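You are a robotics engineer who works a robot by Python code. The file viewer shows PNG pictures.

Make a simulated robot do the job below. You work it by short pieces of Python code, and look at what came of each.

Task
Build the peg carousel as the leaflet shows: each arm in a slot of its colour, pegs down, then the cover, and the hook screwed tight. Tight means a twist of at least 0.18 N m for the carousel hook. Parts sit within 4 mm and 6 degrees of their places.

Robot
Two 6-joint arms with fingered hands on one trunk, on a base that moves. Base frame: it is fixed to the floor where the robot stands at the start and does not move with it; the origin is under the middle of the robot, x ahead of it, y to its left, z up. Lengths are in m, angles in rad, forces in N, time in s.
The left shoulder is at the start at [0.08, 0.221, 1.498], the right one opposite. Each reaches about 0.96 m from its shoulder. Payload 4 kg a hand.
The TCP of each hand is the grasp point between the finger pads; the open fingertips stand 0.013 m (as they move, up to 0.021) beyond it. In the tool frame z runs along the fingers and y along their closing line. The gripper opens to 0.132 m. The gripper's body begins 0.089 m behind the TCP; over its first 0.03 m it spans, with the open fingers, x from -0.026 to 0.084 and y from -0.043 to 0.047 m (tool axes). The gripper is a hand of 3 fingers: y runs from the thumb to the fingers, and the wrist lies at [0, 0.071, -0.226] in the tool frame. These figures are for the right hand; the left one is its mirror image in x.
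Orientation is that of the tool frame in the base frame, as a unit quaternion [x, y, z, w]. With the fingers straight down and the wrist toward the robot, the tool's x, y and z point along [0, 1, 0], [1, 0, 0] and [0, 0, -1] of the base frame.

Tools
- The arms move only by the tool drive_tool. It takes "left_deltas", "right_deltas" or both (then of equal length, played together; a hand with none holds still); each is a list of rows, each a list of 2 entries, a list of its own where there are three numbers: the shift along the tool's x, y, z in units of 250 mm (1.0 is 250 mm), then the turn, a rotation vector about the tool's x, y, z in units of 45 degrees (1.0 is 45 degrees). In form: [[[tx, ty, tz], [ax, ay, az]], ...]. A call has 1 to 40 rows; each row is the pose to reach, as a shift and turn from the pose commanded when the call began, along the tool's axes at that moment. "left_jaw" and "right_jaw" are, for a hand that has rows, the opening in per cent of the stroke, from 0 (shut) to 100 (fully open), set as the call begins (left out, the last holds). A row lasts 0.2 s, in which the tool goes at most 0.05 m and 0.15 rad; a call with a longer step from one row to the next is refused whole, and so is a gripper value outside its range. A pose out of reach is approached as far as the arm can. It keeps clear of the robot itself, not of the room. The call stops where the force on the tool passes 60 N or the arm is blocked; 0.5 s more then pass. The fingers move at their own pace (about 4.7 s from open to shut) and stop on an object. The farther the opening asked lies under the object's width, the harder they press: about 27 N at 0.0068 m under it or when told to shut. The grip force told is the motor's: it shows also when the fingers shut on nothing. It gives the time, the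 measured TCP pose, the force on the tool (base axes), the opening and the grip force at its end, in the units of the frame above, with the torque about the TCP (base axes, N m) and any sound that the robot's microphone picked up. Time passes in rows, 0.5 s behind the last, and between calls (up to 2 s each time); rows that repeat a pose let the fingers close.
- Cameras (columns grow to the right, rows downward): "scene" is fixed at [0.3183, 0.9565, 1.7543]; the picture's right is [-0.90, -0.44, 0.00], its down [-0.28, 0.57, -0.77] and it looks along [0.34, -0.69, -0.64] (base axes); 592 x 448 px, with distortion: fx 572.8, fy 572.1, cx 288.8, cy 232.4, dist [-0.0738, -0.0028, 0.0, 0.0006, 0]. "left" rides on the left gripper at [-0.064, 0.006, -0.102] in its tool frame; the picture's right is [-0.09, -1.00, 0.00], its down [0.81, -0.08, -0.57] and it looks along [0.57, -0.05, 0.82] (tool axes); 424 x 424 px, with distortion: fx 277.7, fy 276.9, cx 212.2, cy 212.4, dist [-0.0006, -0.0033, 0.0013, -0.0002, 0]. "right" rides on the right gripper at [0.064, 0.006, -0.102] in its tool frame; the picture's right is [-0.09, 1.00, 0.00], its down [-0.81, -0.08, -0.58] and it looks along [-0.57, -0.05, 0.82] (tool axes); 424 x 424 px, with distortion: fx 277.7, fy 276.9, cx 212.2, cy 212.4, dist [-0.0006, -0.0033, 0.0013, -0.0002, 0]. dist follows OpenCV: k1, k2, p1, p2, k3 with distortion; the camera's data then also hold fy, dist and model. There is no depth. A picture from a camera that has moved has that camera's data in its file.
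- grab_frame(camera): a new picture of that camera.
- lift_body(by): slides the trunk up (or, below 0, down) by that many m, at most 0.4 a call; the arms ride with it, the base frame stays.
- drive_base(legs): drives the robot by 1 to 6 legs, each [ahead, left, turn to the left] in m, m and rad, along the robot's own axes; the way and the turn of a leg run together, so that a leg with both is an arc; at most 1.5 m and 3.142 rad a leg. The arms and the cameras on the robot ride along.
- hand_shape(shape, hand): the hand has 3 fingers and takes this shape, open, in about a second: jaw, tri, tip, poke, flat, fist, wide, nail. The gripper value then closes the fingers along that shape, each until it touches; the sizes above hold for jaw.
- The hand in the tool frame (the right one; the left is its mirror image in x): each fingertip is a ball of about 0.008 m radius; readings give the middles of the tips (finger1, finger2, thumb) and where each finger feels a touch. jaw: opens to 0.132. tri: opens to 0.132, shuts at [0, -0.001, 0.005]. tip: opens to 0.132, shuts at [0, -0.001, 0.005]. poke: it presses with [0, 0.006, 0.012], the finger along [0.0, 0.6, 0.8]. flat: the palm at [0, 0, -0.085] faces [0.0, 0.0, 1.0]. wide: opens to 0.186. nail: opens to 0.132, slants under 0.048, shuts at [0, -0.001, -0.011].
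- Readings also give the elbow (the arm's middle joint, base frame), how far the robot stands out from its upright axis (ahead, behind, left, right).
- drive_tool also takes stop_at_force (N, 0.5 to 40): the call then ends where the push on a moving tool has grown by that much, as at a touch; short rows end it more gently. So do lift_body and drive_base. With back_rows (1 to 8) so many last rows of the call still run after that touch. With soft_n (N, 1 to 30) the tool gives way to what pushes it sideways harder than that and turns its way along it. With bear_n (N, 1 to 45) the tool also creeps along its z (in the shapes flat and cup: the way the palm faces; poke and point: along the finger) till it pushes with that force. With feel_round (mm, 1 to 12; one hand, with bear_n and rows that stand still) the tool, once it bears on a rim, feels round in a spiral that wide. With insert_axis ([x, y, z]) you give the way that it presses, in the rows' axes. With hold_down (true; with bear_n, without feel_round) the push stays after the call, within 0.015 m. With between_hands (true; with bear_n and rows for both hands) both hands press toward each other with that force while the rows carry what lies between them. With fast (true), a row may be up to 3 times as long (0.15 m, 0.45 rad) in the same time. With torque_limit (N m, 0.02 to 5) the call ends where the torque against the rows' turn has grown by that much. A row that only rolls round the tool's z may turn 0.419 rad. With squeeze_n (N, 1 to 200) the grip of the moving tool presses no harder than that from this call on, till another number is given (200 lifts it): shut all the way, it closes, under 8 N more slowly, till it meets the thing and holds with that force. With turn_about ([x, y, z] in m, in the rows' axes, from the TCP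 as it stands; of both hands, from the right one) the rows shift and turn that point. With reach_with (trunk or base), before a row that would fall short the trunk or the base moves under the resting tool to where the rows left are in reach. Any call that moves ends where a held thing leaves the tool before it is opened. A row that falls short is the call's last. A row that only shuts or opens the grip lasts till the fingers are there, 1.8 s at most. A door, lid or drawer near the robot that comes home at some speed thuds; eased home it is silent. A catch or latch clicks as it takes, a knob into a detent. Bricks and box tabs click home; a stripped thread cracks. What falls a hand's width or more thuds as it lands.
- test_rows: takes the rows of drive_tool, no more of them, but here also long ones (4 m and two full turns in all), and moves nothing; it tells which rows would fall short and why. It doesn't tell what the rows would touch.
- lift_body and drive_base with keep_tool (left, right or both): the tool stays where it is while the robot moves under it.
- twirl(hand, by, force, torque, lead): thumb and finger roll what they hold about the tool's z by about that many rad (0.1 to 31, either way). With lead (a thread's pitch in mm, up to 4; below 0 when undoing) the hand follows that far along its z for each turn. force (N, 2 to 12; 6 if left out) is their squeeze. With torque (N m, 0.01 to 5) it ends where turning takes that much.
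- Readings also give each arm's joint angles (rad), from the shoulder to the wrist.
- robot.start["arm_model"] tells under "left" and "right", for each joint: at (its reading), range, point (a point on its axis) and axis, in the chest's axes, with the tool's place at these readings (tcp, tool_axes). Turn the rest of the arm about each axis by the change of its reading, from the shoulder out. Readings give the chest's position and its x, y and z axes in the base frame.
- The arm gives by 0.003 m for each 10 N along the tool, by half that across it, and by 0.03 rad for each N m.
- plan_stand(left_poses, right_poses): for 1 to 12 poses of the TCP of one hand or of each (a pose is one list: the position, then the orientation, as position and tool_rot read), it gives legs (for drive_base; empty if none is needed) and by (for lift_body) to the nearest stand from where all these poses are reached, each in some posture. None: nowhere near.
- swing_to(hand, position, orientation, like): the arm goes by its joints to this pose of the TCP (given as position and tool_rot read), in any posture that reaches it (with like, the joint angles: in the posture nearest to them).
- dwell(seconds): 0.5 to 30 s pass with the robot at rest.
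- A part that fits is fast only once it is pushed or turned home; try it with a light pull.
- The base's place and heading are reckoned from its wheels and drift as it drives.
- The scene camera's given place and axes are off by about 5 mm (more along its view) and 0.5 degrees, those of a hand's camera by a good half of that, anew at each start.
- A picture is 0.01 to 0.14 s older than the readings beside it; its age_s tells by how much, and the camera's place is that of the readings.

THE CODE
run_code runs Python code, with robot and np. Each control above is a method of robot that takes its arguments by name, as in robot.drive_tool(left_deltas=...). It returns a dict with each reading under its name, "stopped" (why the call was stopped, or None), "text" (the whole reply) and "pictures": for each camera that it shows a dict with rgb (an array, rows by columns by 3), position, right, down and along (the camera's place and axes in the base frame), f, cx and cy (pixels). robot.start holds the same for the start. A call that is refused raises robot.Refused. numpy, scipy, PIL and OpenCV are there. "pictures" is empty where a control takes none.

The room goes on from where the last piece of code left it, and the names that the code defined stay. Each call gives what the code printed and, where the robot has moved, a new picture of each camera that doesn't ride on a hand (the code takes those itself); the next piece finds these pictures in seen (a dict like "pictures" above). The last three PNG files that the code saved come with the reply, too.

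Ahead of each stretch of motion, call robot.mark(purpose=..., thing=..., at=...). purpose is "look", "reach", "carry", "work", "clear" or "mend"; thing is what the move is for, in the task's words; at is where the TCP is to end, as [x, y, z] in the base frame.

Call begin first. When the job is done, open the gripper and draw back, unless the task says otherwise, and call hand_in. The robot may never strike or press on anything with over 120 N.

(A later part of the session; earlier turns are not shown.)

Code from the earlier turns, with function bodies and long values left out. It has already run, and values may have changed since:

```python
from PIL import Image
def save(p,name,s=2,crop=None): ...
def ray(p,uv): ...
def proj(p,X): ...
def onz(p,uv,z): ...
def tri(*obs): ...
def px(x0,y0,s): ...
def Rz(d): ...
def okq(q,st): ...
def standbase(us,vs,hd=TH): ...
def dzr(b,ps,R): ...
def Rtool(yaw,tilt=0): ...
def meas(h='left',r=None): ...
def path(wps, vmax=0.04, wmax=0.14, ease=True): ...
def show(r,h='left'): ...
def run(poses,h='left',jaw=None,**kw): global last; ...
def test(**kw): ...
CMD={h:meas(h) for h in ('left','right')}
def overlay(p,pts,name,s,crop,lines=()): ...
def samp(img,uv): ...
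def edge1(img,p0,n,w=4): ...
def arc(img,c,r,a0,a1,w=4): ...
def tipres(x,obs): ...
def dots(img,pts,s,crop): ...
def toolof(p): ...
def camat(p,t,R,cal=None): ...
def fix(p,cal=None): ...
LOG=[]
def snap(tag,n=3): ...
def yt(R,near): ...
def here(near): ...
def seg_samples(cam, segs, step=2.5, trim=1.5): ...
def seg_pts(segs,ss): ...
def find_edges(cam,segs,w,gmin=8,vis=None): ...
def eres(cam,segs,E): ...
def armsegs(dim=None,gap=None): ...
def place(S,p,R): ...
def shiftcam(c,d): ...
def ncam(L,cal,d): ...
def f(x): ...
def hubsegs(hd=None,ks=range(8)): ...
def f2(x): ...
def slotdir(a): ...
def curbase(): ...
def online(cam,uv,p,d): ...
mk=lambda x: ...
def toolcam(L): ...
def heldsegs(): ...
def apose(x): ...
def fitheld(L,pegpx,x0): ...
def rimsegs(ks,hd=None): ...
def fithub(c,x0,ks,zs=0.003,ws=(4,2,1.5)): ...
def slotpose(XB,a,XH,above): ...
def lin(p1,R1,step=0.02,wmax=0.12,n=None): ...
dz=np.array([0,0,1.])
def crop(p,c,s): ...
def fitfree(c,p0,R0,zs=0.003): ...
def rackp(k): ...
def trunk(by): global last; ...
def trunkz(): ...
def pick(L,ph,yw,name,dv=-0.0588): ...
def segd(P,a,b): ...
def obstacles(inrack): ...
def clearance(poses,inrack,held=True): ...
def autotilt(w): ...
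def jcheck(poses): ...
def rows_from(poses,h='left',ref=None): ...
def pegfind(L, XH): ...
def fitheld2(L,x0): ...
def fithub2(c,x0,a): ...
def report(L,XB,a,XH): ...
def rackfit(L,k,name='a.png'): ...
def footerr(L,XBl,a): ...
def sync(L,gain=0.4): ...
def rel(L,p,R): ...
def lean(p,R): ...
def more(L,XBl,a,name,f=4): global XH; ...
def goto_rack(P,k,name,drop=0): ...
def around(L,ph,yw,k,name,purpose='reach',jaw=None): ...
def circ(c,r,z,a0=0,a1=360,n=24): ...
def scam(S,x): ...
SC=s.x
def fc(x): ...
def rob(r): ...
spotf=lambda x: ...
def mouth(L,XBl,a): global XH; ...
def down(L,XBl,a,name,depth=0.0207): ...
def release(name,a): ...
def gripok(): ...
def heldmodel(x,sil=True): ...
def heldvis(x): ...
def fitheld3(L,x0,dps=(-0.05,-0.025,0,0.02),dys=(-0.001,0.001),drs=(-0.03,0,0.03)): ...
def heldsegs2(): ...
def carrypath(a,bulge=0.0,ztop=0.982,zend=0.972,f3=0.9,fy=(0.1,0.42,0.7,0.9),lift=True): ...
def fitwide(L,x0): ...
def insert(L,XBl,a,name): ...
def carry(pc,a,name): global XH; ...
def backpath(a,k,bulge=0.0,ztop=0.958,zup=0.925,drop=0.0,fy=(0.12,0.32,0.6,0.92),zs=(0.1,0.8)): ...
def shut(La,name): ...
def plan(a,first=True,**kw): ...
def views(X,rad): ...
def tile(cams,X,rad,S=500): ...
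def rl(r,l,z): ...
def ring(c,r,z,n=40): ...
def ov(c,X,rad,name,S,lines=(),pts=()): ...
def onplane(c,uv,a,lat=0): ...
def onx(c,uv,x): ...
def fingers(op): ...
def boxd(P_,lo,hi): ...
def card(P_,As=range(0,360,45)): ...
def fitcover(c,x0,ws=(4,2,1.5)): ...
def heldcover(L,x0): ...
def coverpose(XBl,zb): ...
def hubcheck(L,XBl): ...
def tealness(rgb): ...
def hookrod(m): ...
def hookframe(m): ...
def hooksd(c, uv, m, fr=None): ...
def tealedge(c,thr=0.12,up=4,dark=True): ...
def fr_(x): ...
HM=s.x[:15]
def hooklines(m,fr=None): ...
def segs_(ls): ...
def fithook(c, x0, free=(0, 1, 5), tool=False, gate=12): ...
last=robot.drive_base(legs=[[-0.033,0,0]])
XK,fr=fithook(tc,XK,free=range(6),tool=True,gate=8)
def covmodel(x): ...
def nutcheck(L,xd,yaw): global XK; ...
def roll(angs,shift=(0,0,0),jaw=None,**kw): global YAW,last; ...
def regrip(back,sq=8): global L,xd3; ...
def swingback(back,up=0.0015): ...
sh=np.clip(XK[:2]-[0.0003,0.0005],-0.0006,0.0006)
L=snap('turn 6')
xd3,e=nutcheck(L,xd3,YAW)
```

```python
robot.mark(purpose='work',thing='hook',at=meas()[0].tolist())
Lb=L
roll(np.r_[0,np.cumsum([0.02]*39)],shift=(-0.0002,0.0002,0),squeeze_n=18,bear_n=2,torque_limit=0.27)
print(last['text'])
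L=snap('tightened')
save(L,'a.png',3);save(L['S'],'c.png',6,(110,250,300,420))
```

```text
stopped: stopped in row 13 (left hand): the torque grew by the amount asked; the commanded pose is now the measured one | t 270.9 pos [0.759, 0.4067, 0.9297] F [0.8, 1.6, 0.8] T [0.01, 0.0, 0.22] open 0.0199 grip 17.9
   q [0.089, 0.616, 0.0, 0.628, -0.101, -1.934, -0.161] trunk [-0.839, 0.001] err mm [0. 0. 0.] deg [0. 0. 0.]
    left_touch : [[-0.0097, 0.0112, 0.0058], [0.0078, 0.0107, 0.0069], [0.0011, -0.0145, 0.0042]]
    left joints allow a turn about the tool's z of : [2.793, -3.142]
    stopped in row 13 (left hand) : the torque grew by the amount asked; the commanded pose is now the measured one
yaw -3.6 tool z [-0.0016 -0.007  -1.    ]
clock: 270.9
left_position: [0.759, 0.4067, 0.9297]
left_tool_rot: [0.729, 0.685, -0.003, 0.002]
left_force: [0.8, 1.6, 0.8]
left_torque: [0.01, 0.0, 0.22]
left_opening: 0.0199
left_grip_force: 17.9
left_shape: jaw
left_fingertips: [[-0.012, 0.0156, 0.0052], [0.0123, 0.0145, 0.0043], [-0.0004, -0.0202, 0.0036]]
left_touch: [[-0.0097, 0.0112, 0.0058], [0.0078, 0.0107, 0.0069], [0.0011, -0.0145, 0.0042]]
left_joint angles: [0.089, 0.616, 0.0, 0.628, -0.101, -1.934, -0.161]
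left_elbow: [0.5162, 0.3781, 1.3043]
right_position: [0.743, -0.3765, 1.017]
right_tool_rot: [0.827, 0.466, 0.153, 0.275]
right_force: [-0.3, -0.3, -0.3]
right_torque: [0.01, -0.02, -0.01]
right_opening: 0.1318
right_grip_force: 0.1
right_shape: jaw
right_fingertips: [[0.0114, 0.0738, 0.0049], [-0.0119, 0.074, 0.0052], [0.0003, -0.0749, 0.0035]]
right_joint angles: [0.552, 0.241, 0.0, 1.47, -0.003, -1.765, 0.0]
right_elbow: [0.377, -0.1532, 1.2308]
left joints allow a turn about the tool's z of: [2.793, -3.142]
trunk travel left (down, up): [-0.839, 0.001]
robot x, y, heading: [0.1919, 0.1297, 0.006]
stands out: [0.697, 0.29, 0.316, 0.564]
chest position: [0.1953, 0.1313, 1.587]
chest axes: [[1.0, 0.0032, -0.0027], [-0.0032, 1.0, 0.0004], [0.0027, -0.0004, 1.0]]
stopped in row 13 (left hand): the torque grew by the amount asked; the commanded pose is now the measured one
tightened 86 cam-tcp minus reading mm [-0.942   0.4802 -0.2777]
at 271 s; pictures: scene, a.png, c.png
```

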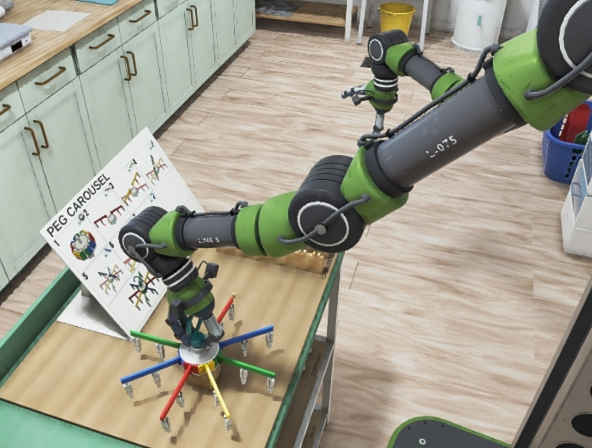

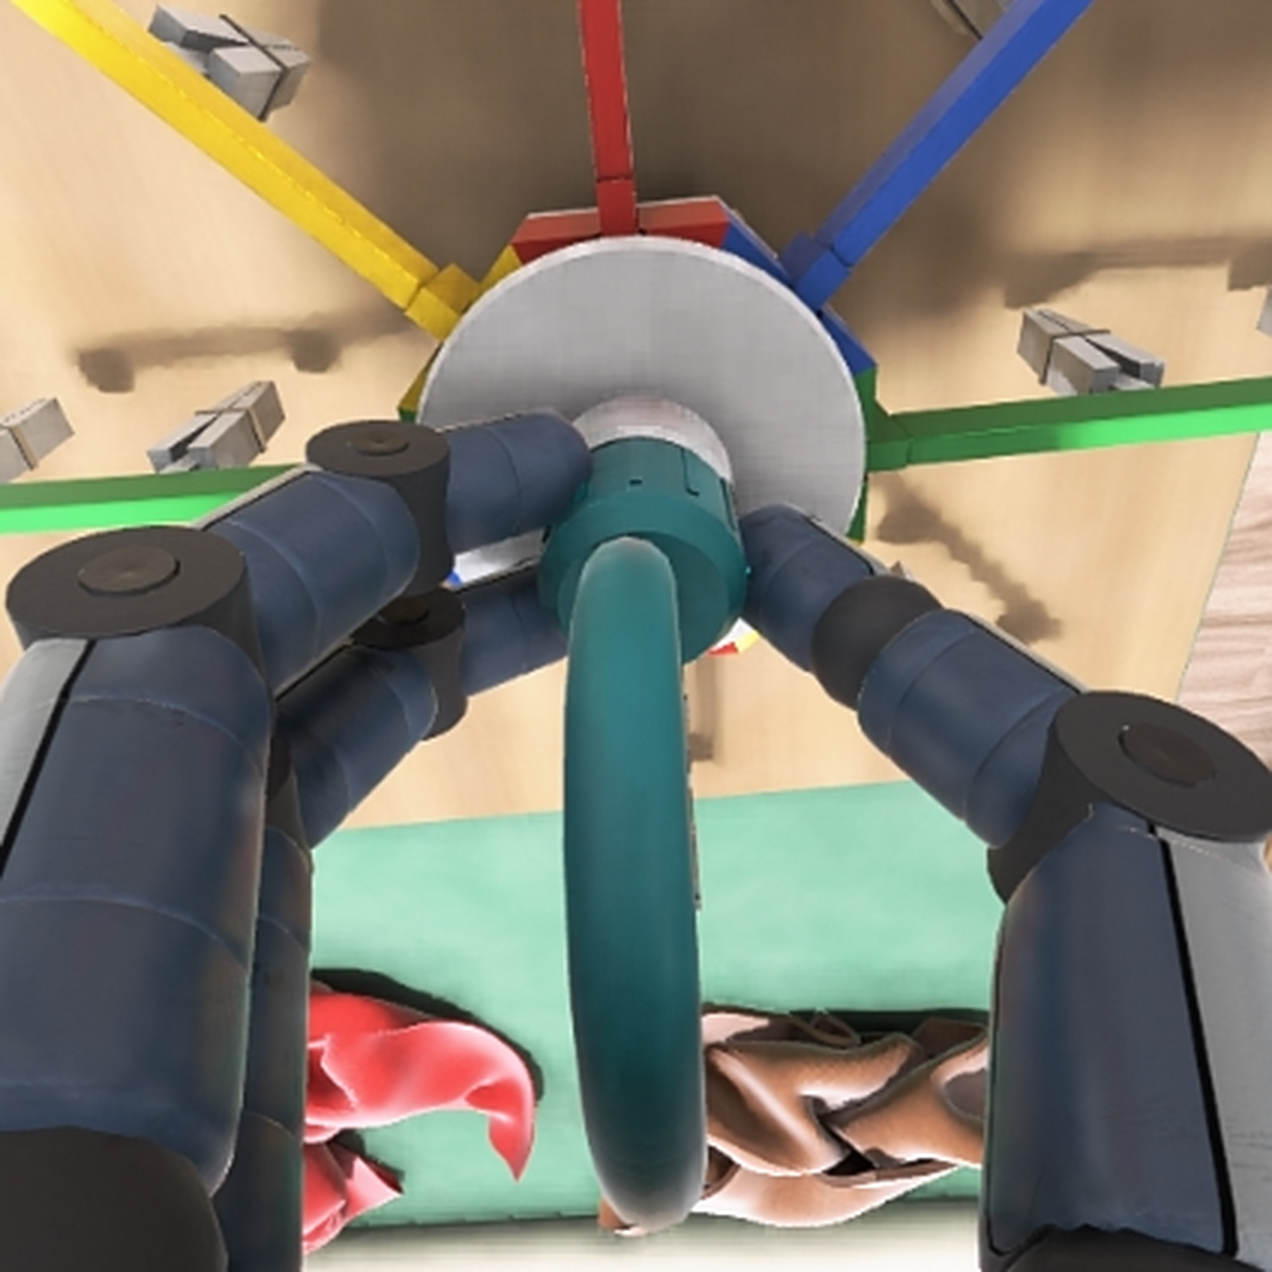

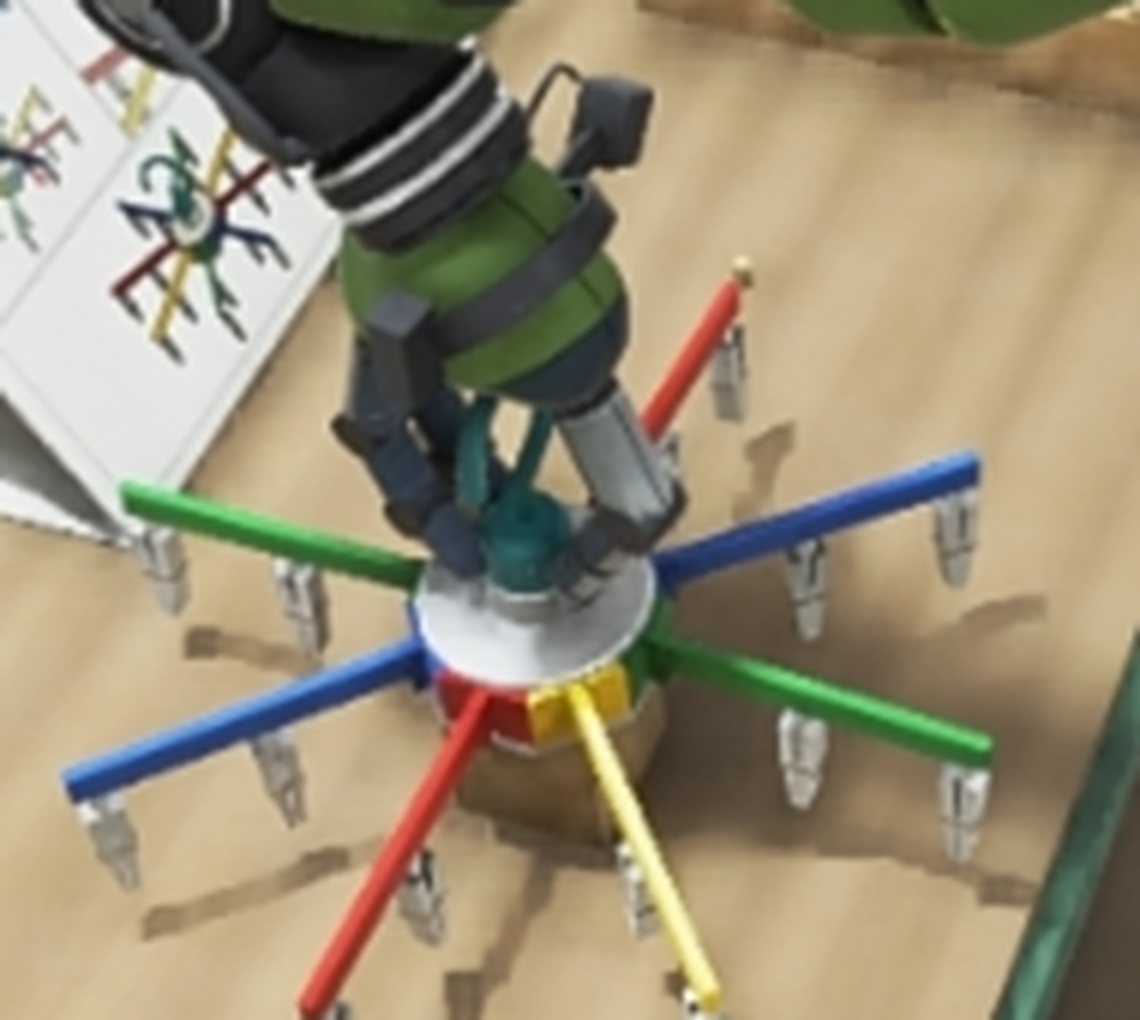

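```python
last=robot.dwell(seconds=0.5);show(last)
h0=here(0);print(h0)
AX=np.array([0.7585,0.4062,0.916])
tc=toolcam(L);XK2,fr=fithook(tc,[0.0,0.0,0.0138,0,0,np.radians(1)],free=(1,5),tool=True,gate=10)
t,Rt=CMD['left'];Q=place(place(hookrod(HM),*fr),t,Rt);print('ring top',Q[:,2].max()+0.004)
def ringclear(ps,op):
    P_,r_=fingers(op);o=[]
    for p,R in ps:
        d1=(np.linalg.norm(place(P_,p,R)[:,None]-Q[None],axis=2).min(1)-r_-0.004).min()
        d2=boxd((Q-p)@R,[-0.084,-0.043,-0.2],[0.028,0.047,-0.085]).min()-0.004
        o.append((round(float(d1)*1000),round(float(d2)*1000),round(float((place(P_,p,R)[:,2]-r_).min()),3)))
    return o
W=[h0,[h0[0],h0[1],0.945,-12,0],[h0[0],h0[1],0.985,-45,0],[h0[0],h0[1],1.035,-78,0],[h0[0]-0.02,h0[1],1.07,-100,0],[0.67,0.40,1.09,-125,0]]
W=[h0]+[autotilt(w) for w in W[1:]];print(np.array(W))
ps=path(W,vmax=0.03);jcheck(ps);print(ringclear(ps,0.08));print(test(left_deltas=rows_from(ps)))
W2=[h0,[h0[0],h0[1],0.945,h0[3],0],[h0[0]+0.002,h0[1],0.985,h0[3],0],[h0[0],h0[1],1.04,h0[3],0],[h0[0]-0.02,h0[1],1.075,h0[3],0],[0.69,0.40,1.10,h0[3],0]]
W2=[h0]+[autotilt(w) for w in W2[1:]];print(np.array(W2))
ps2=path(W2,vmax=0.03);jcheck(ps2);print(ringclear(ps2,0.08));print(test(left_deltas=rows_from(ps2)))
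```

```text
stopped: None | t 271.4 pos [0.759, 0.4067, 0.9298] F [-0.8, 0.7, 0.8] T [0.0, -0.02, 0.24] open 0.0199 grip 17.7
   q [0.089, 0.616, 0.0, 0.627, -0.099, -1.934, -0.161] trunk [-0.839, 0.001] err mm [0.  0.  0.1] deg [-0.08  0.08 -0.  ]
    left_mean force : [-0.43, 0.45, 0.71]
    left_touch : [[-0.0087, 0.0112, 0.005], [0.0071, 0.0102, 0.0074], [0.0012, -0.0136, 0.0039]]
    right_mean force : [-0.03, -0.27, -0.11]
[np.float64(0.759), np.float64(0.4067), np.float64(0.9297), np.float64(-3.564397828103992), np.float64(-0.06836475730127375)]
hook [ 0.      0.2737 13.8   ] tilt,yaw [0.     0.     3.5981] med 1.36 381 1808
ring top 1.0062793085793005
[[   0.759     0.4067    0.9297   -3.5644   -0.0684]
 [   0.759     0.4067    0.945   -12.        9.    ]
 [   0.759     0.4067    0.985   -45.        6.5   ]
 [   0.759     0.4067    1.035   -78.        0.    ]
 [   0.739     0.4067    1.07   -100.        0.    ]
 [   0.67      0.4       1.09   -125.        0.    ]]
rows 18 q5 min -1.968 q6 -2.27 -0.19 stretch left 0.0249
[(20, 12, 0.919), (20, 21, 0.923), (26, 32, 0.933), (28, 41, 0.943), (24, 49, 0.952), (21, 58, 0.961), (20, 68, 0.972), (21, 79, 0.985), (23, 91, 0.998), (29, 103, 1.011), (37, 115, 1.023), (46, 128, 1.036), (57, 141, 1.049), (67, 151, 1.059), (74, 159, 1.067), (83, 166, 1.073), (91, 171, 1.076), (96, 174, 1.077)]
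every row is in reach
[[ 0.759   0.4067  0.9297 -3.5644 -0.0684]
 [ 0.759   0.4067  0.945  -3.5644 11.    ]
 [ 0.761   0.4067  0.985  -3.5644 22.    ]
 [ 0.759   0.4067  1.04   -3.5644 32.5   ]
 [ 0.739   0.4067  1.075  -3.5644 38.5   ]
 [ 0.69    0.4     1.1    -3.5644 40.    ]]
rows 10 q5 min -1.999 q6 -0.22 -0.16 stretch left 0.0256
[(20, 11, 0.917), (21, 23, 0.923), (33, 47, 0.94), (34, 74, 0.964), (28, 99, 0.988), (33, 124, 1.012), (56, 150, 1.033), (83, 177, 1.049), (101, 193, 1.055), (110, 200, 1.057)]
every row is in reach
at 271 s; pictures: scene
```

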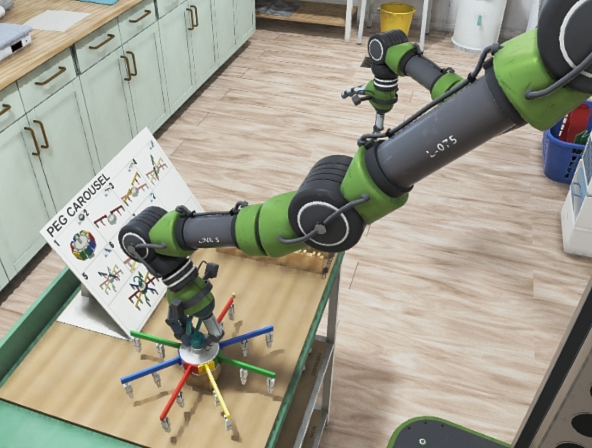

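```python
y0=h0[3]
W2=[h0,[h0[0],h0[1],0.945,y0,11],[h0[0]+0.002,h0[1],0.985,y0,23],[h0[0],h0[1],1.04,y0,34],[h0[0]-0.025,h0[1],1.08,y0,42],[0.63,0.39,1.115,y0,56]]
ps2=[CMD['left']]+path(W2,vmax=0.035);jcheck(ps2);print(ringclear(ps2,0.07));tx=test(left_deltas=rows_from(ps2));print(tx)
if 'every row is in reach' in tx:
    robot.mark(purpose='clear',thing='hook',at=W2[-1][:3])
    run(ps2,jaw=60)
    L=snap('drawn back',4)
    save(L,'a.png',3);save(L['S'],'b.png',7,(105,270,295,445))
```

```text
rows 12 q5 min -1.95 q6 -0.27 -0.16 stretch left 0.0108
[(20, 8, 0.917), (19, 11, 0.918), (20, 24, 0.924), (28, 47, 0.941), (30, 77, 0.967), (23, 106, 0.997), (40, 135, 1.025), (69, 166, 1.045), (99, 195, 1.058), (128, 223, 1.066), (147, 241, 1.068), (156, 250, 1.068)]
every row is in reach
stopped: None | t 276.0 pos [0.6294, 0.3884, 1.1143] F [-0.1, 0.5, 0.2] T [0.0, -0.03, 0.0] open 0.079 grip 0.1
   q [0.218, -0.431, 0.0, 2.316, 0.08, -1.614, -0.274] trunk [-0.839, 0.001] err mm [-0.6 -1.6 -0.7] deg [-0.05 -0.03 -0.13]
    left joints allow a turn about the tool's z of : [2.443, -1.396]
drawn back 87 cam-tcp minus reading mm [-0.9899  0.1996  0.8464]
at 276 s; pictures: scene, a.png, b.png
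```

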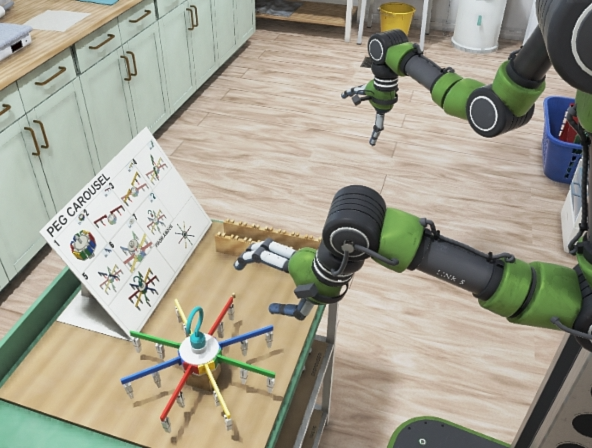

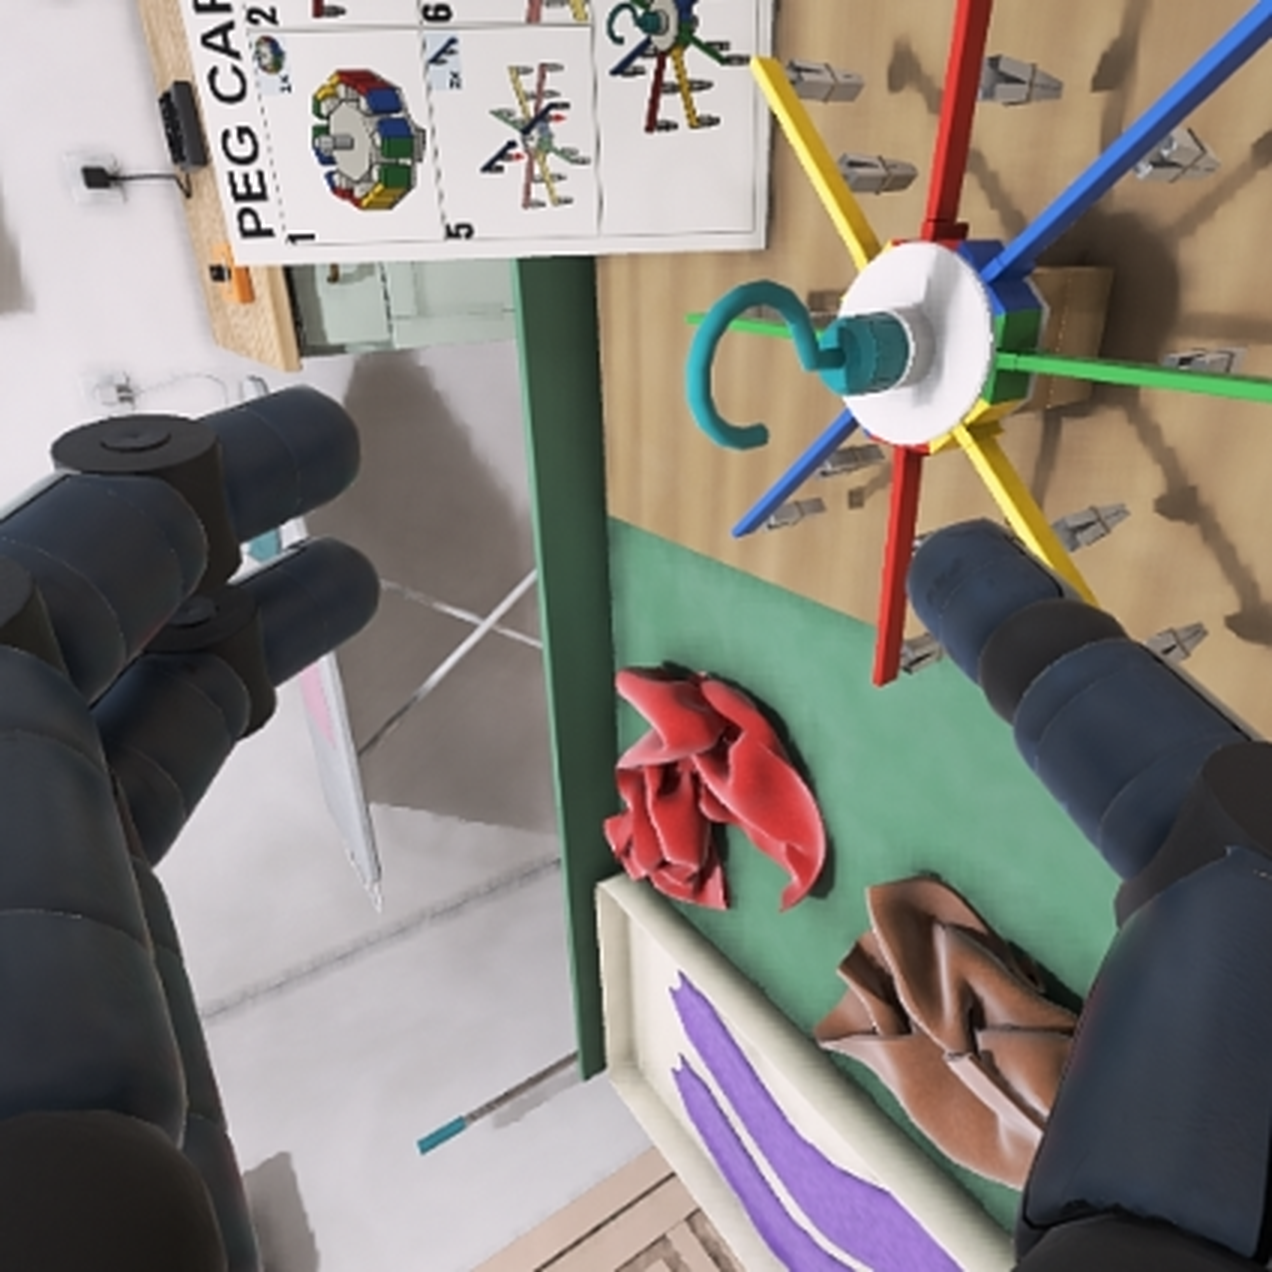

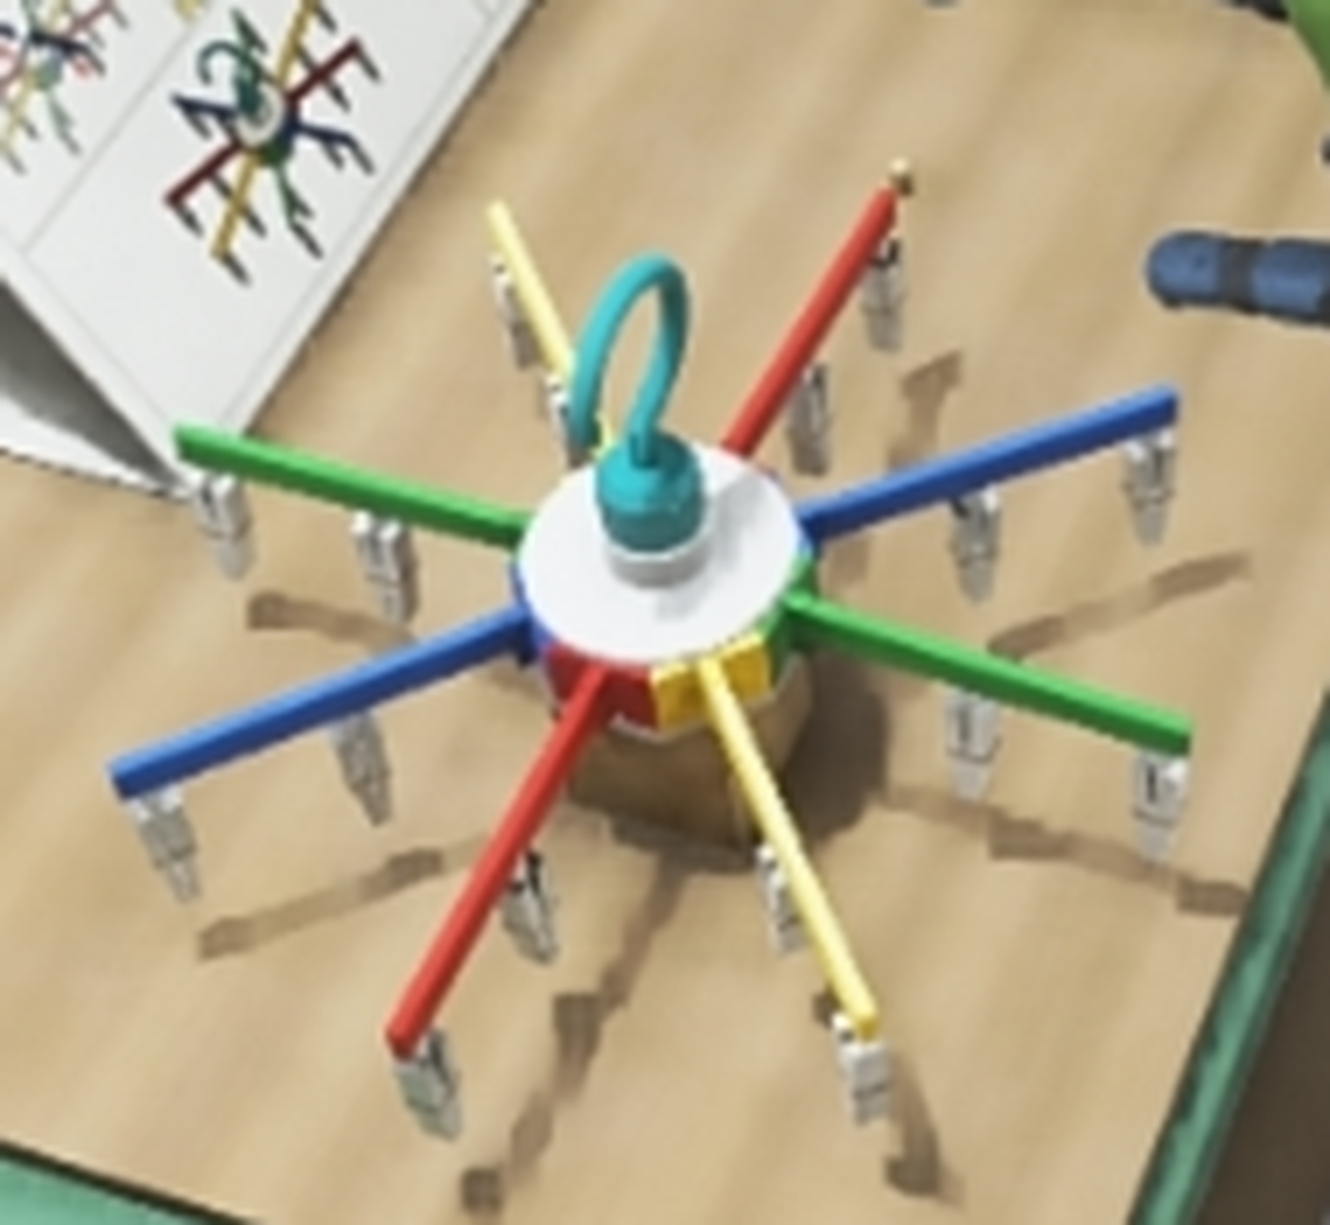

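```python
c=fix(L);Sx=scam(L['S'],SC);Ph=px(0,0,3);Ps=px(105,270,7)
xk,fr=fithook(c,[0.758,0.4062,0.916,0,0,np.radians(90)],free=(0,1,2,3,4,5),gate=8)
print('hook yaw while held',(-3.56+90+np.degrees(XK2[5])))
tips={0:(886,190),45:(494,203),90:(175,430),135:(110,770),180:(398,1032),225:(868,1020),270:(1192,728),315:(1174,390)}
th={45:(751,62),90:(688,318),135:(733,532),180:(880,684)}
for a,uv in tips.items():
    Ra=Rz(7.3-90+a);C_=np.array([0.7575,0.406,0.8975]);o,d=ray(Sx,Ps(*uv))
    X=Ra.T@(onz(Sx,Ps(*uv),0.892)-C_);s_=f'{a}: scene (radial, side) {X[:2].round(4)}'
    if a in th:
        X=Ra.T@(tri((Sx,Ps(*uv)),(c,Ph(*th[a])))[0]-C_);s_+=f' | two views {X.round(4)} droop {np.degrees(np.arctan2(-X[2],0.125)):.1f} side {np.degrees(np.arctan2(X[1],0.125)):.1f}'
    else:
        X=Ra.T@(o-C_);D=Ra.T@d;zs=np.linspace(-0.02,0.01,61);Y=X+((zs-X[2])/D[2])[:,None]*D;i=np.argmin(((Y[:,0]-0.1535)/0.001)**2+(Y[:,1]/0.002)**2);s_+=f' | droop about {np.degrees(np.arctan2(-zs[i],0.125)):.1f}'
    print(s_)
Image.fromarray(np.rot90(crop(L,(220,60,380,170),8),-1)).save('a.png')
```

```text
hook [0.7607 0.4061 0.9155] tilt,yaw [ 0.2082  0.2377 93.6838] med 0.32 269 269
hook yaw while held 90.03807551106641
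0: scene (radial, side) [0.1522 0.0002] | droop about 3.2
45: scene (radial, side) [0.1537 0.0001] | two views [ 0.1531  0.0003 -0.0042] droop 1.9 side 0.1
90: scene (radial, side) [0.1525 0.0012] | two views [ 0.1544 -0.0008 -0.0072] droop 3.3 side -0.4
135: scene (radial, side) [0.1531 0.001 ] | two views [ 0.1535 -0.0026 -0.0075] droop 3.4 side -1.2
180: scene (radial, side) [0.1532 0.0013] | two views [ 0.1516 -0.0008 -0.0074] droop 3.4 side -0.4
225: scene (radial, side) [ 0.1557 -0.0018] | droop about 4.1
270: scene (radial, side) [ 0.1537 -0.0026] | droop about 3.7
315: scene (radial, side) [ 0.1517 -0.0018] | droop about 4.1
at 276 s; pictures: a.png
```

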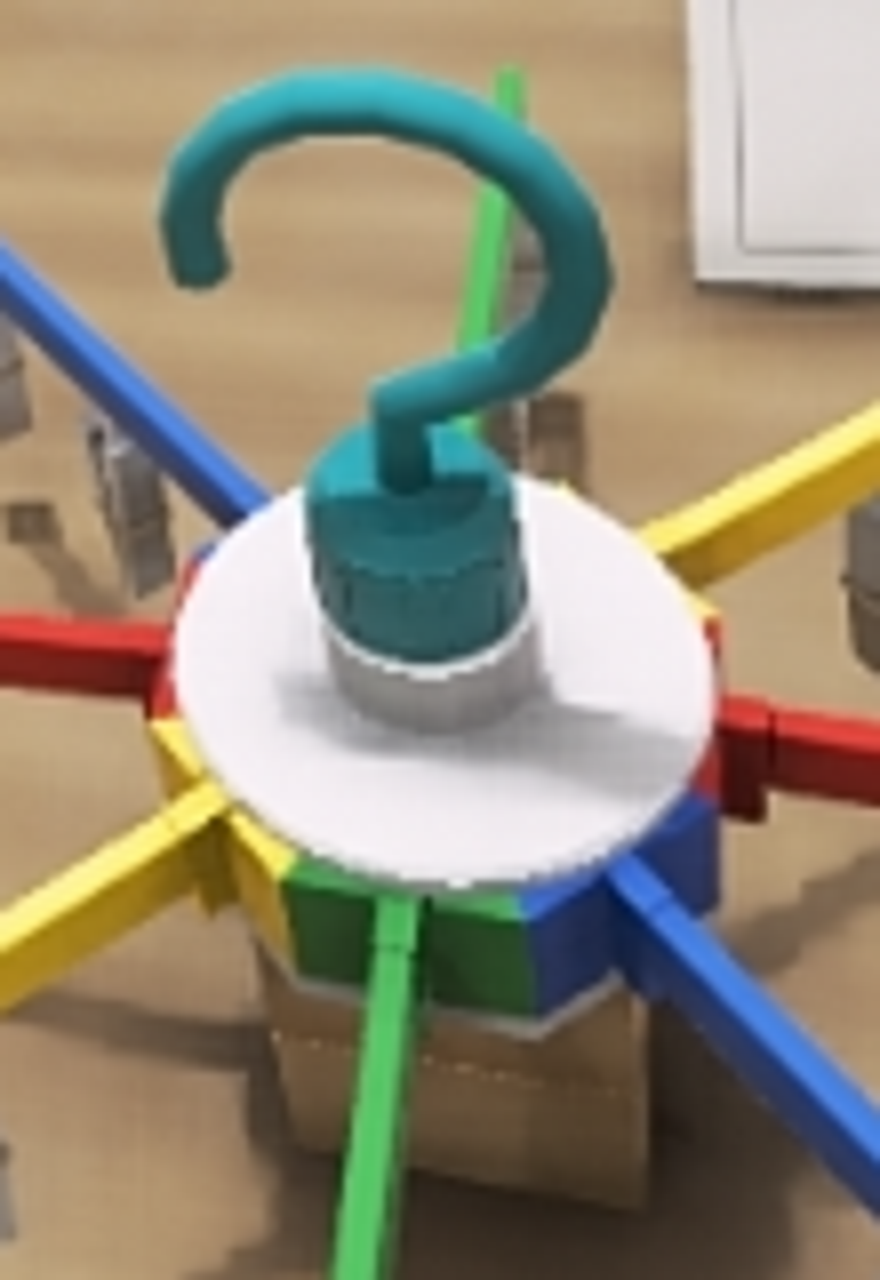

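```python
bx=(175,298,220,362);ims=[]
for i in (85,86,87):
    a=crop(LOG[i]['S'],bx,13)
    for x in range(0,a.shape[1],65): a[::3,x]=(255,0,255)
    ims.append(a)
    T=tealness(LOG[i]['S']['rgb']);w=np.clip(T[322:330,182:193]-0.2,0,None);w2=np.clip(T[319:326,195:205]-0.2,0,None)
    print(i,(w*np.arange(182,193)).sum()/w.sum(),(w2*np.arange(195,205)).sum()/w2.sum())
Image.fromarray(np.hstack(ims)).save('a.png')
print('px per deg at the ring side',(proj(Sx,[0.758,0.406,0.979]+Rz(94)@[0.0237,0,0])-proj(Sx,[0.758,0.406,0.979]+Rz(93)@[0.0237,0,0])))
```

```text
85 188.9200467592111 198.0
86 188.30856649978307 199.54137771814118
87 188.05266535407438 199.0977865996798
px per deg at the ring side [[0.2015 0.0694]]
at 276 s; pictures: a.png
```

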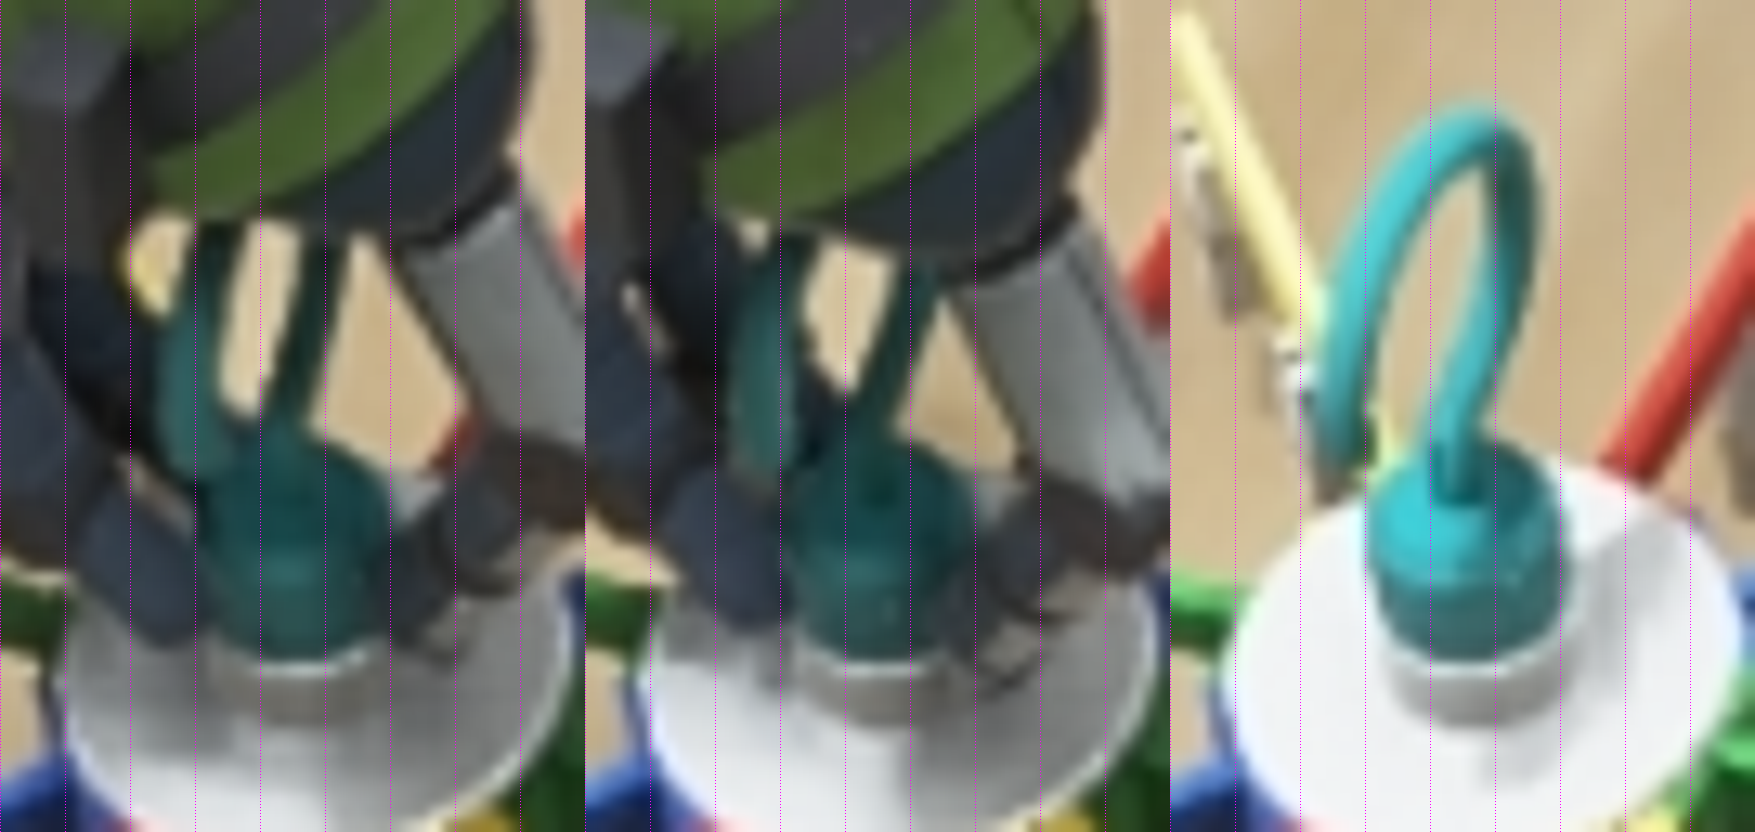

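Request:
hand_in()

```text
Handed in.
```

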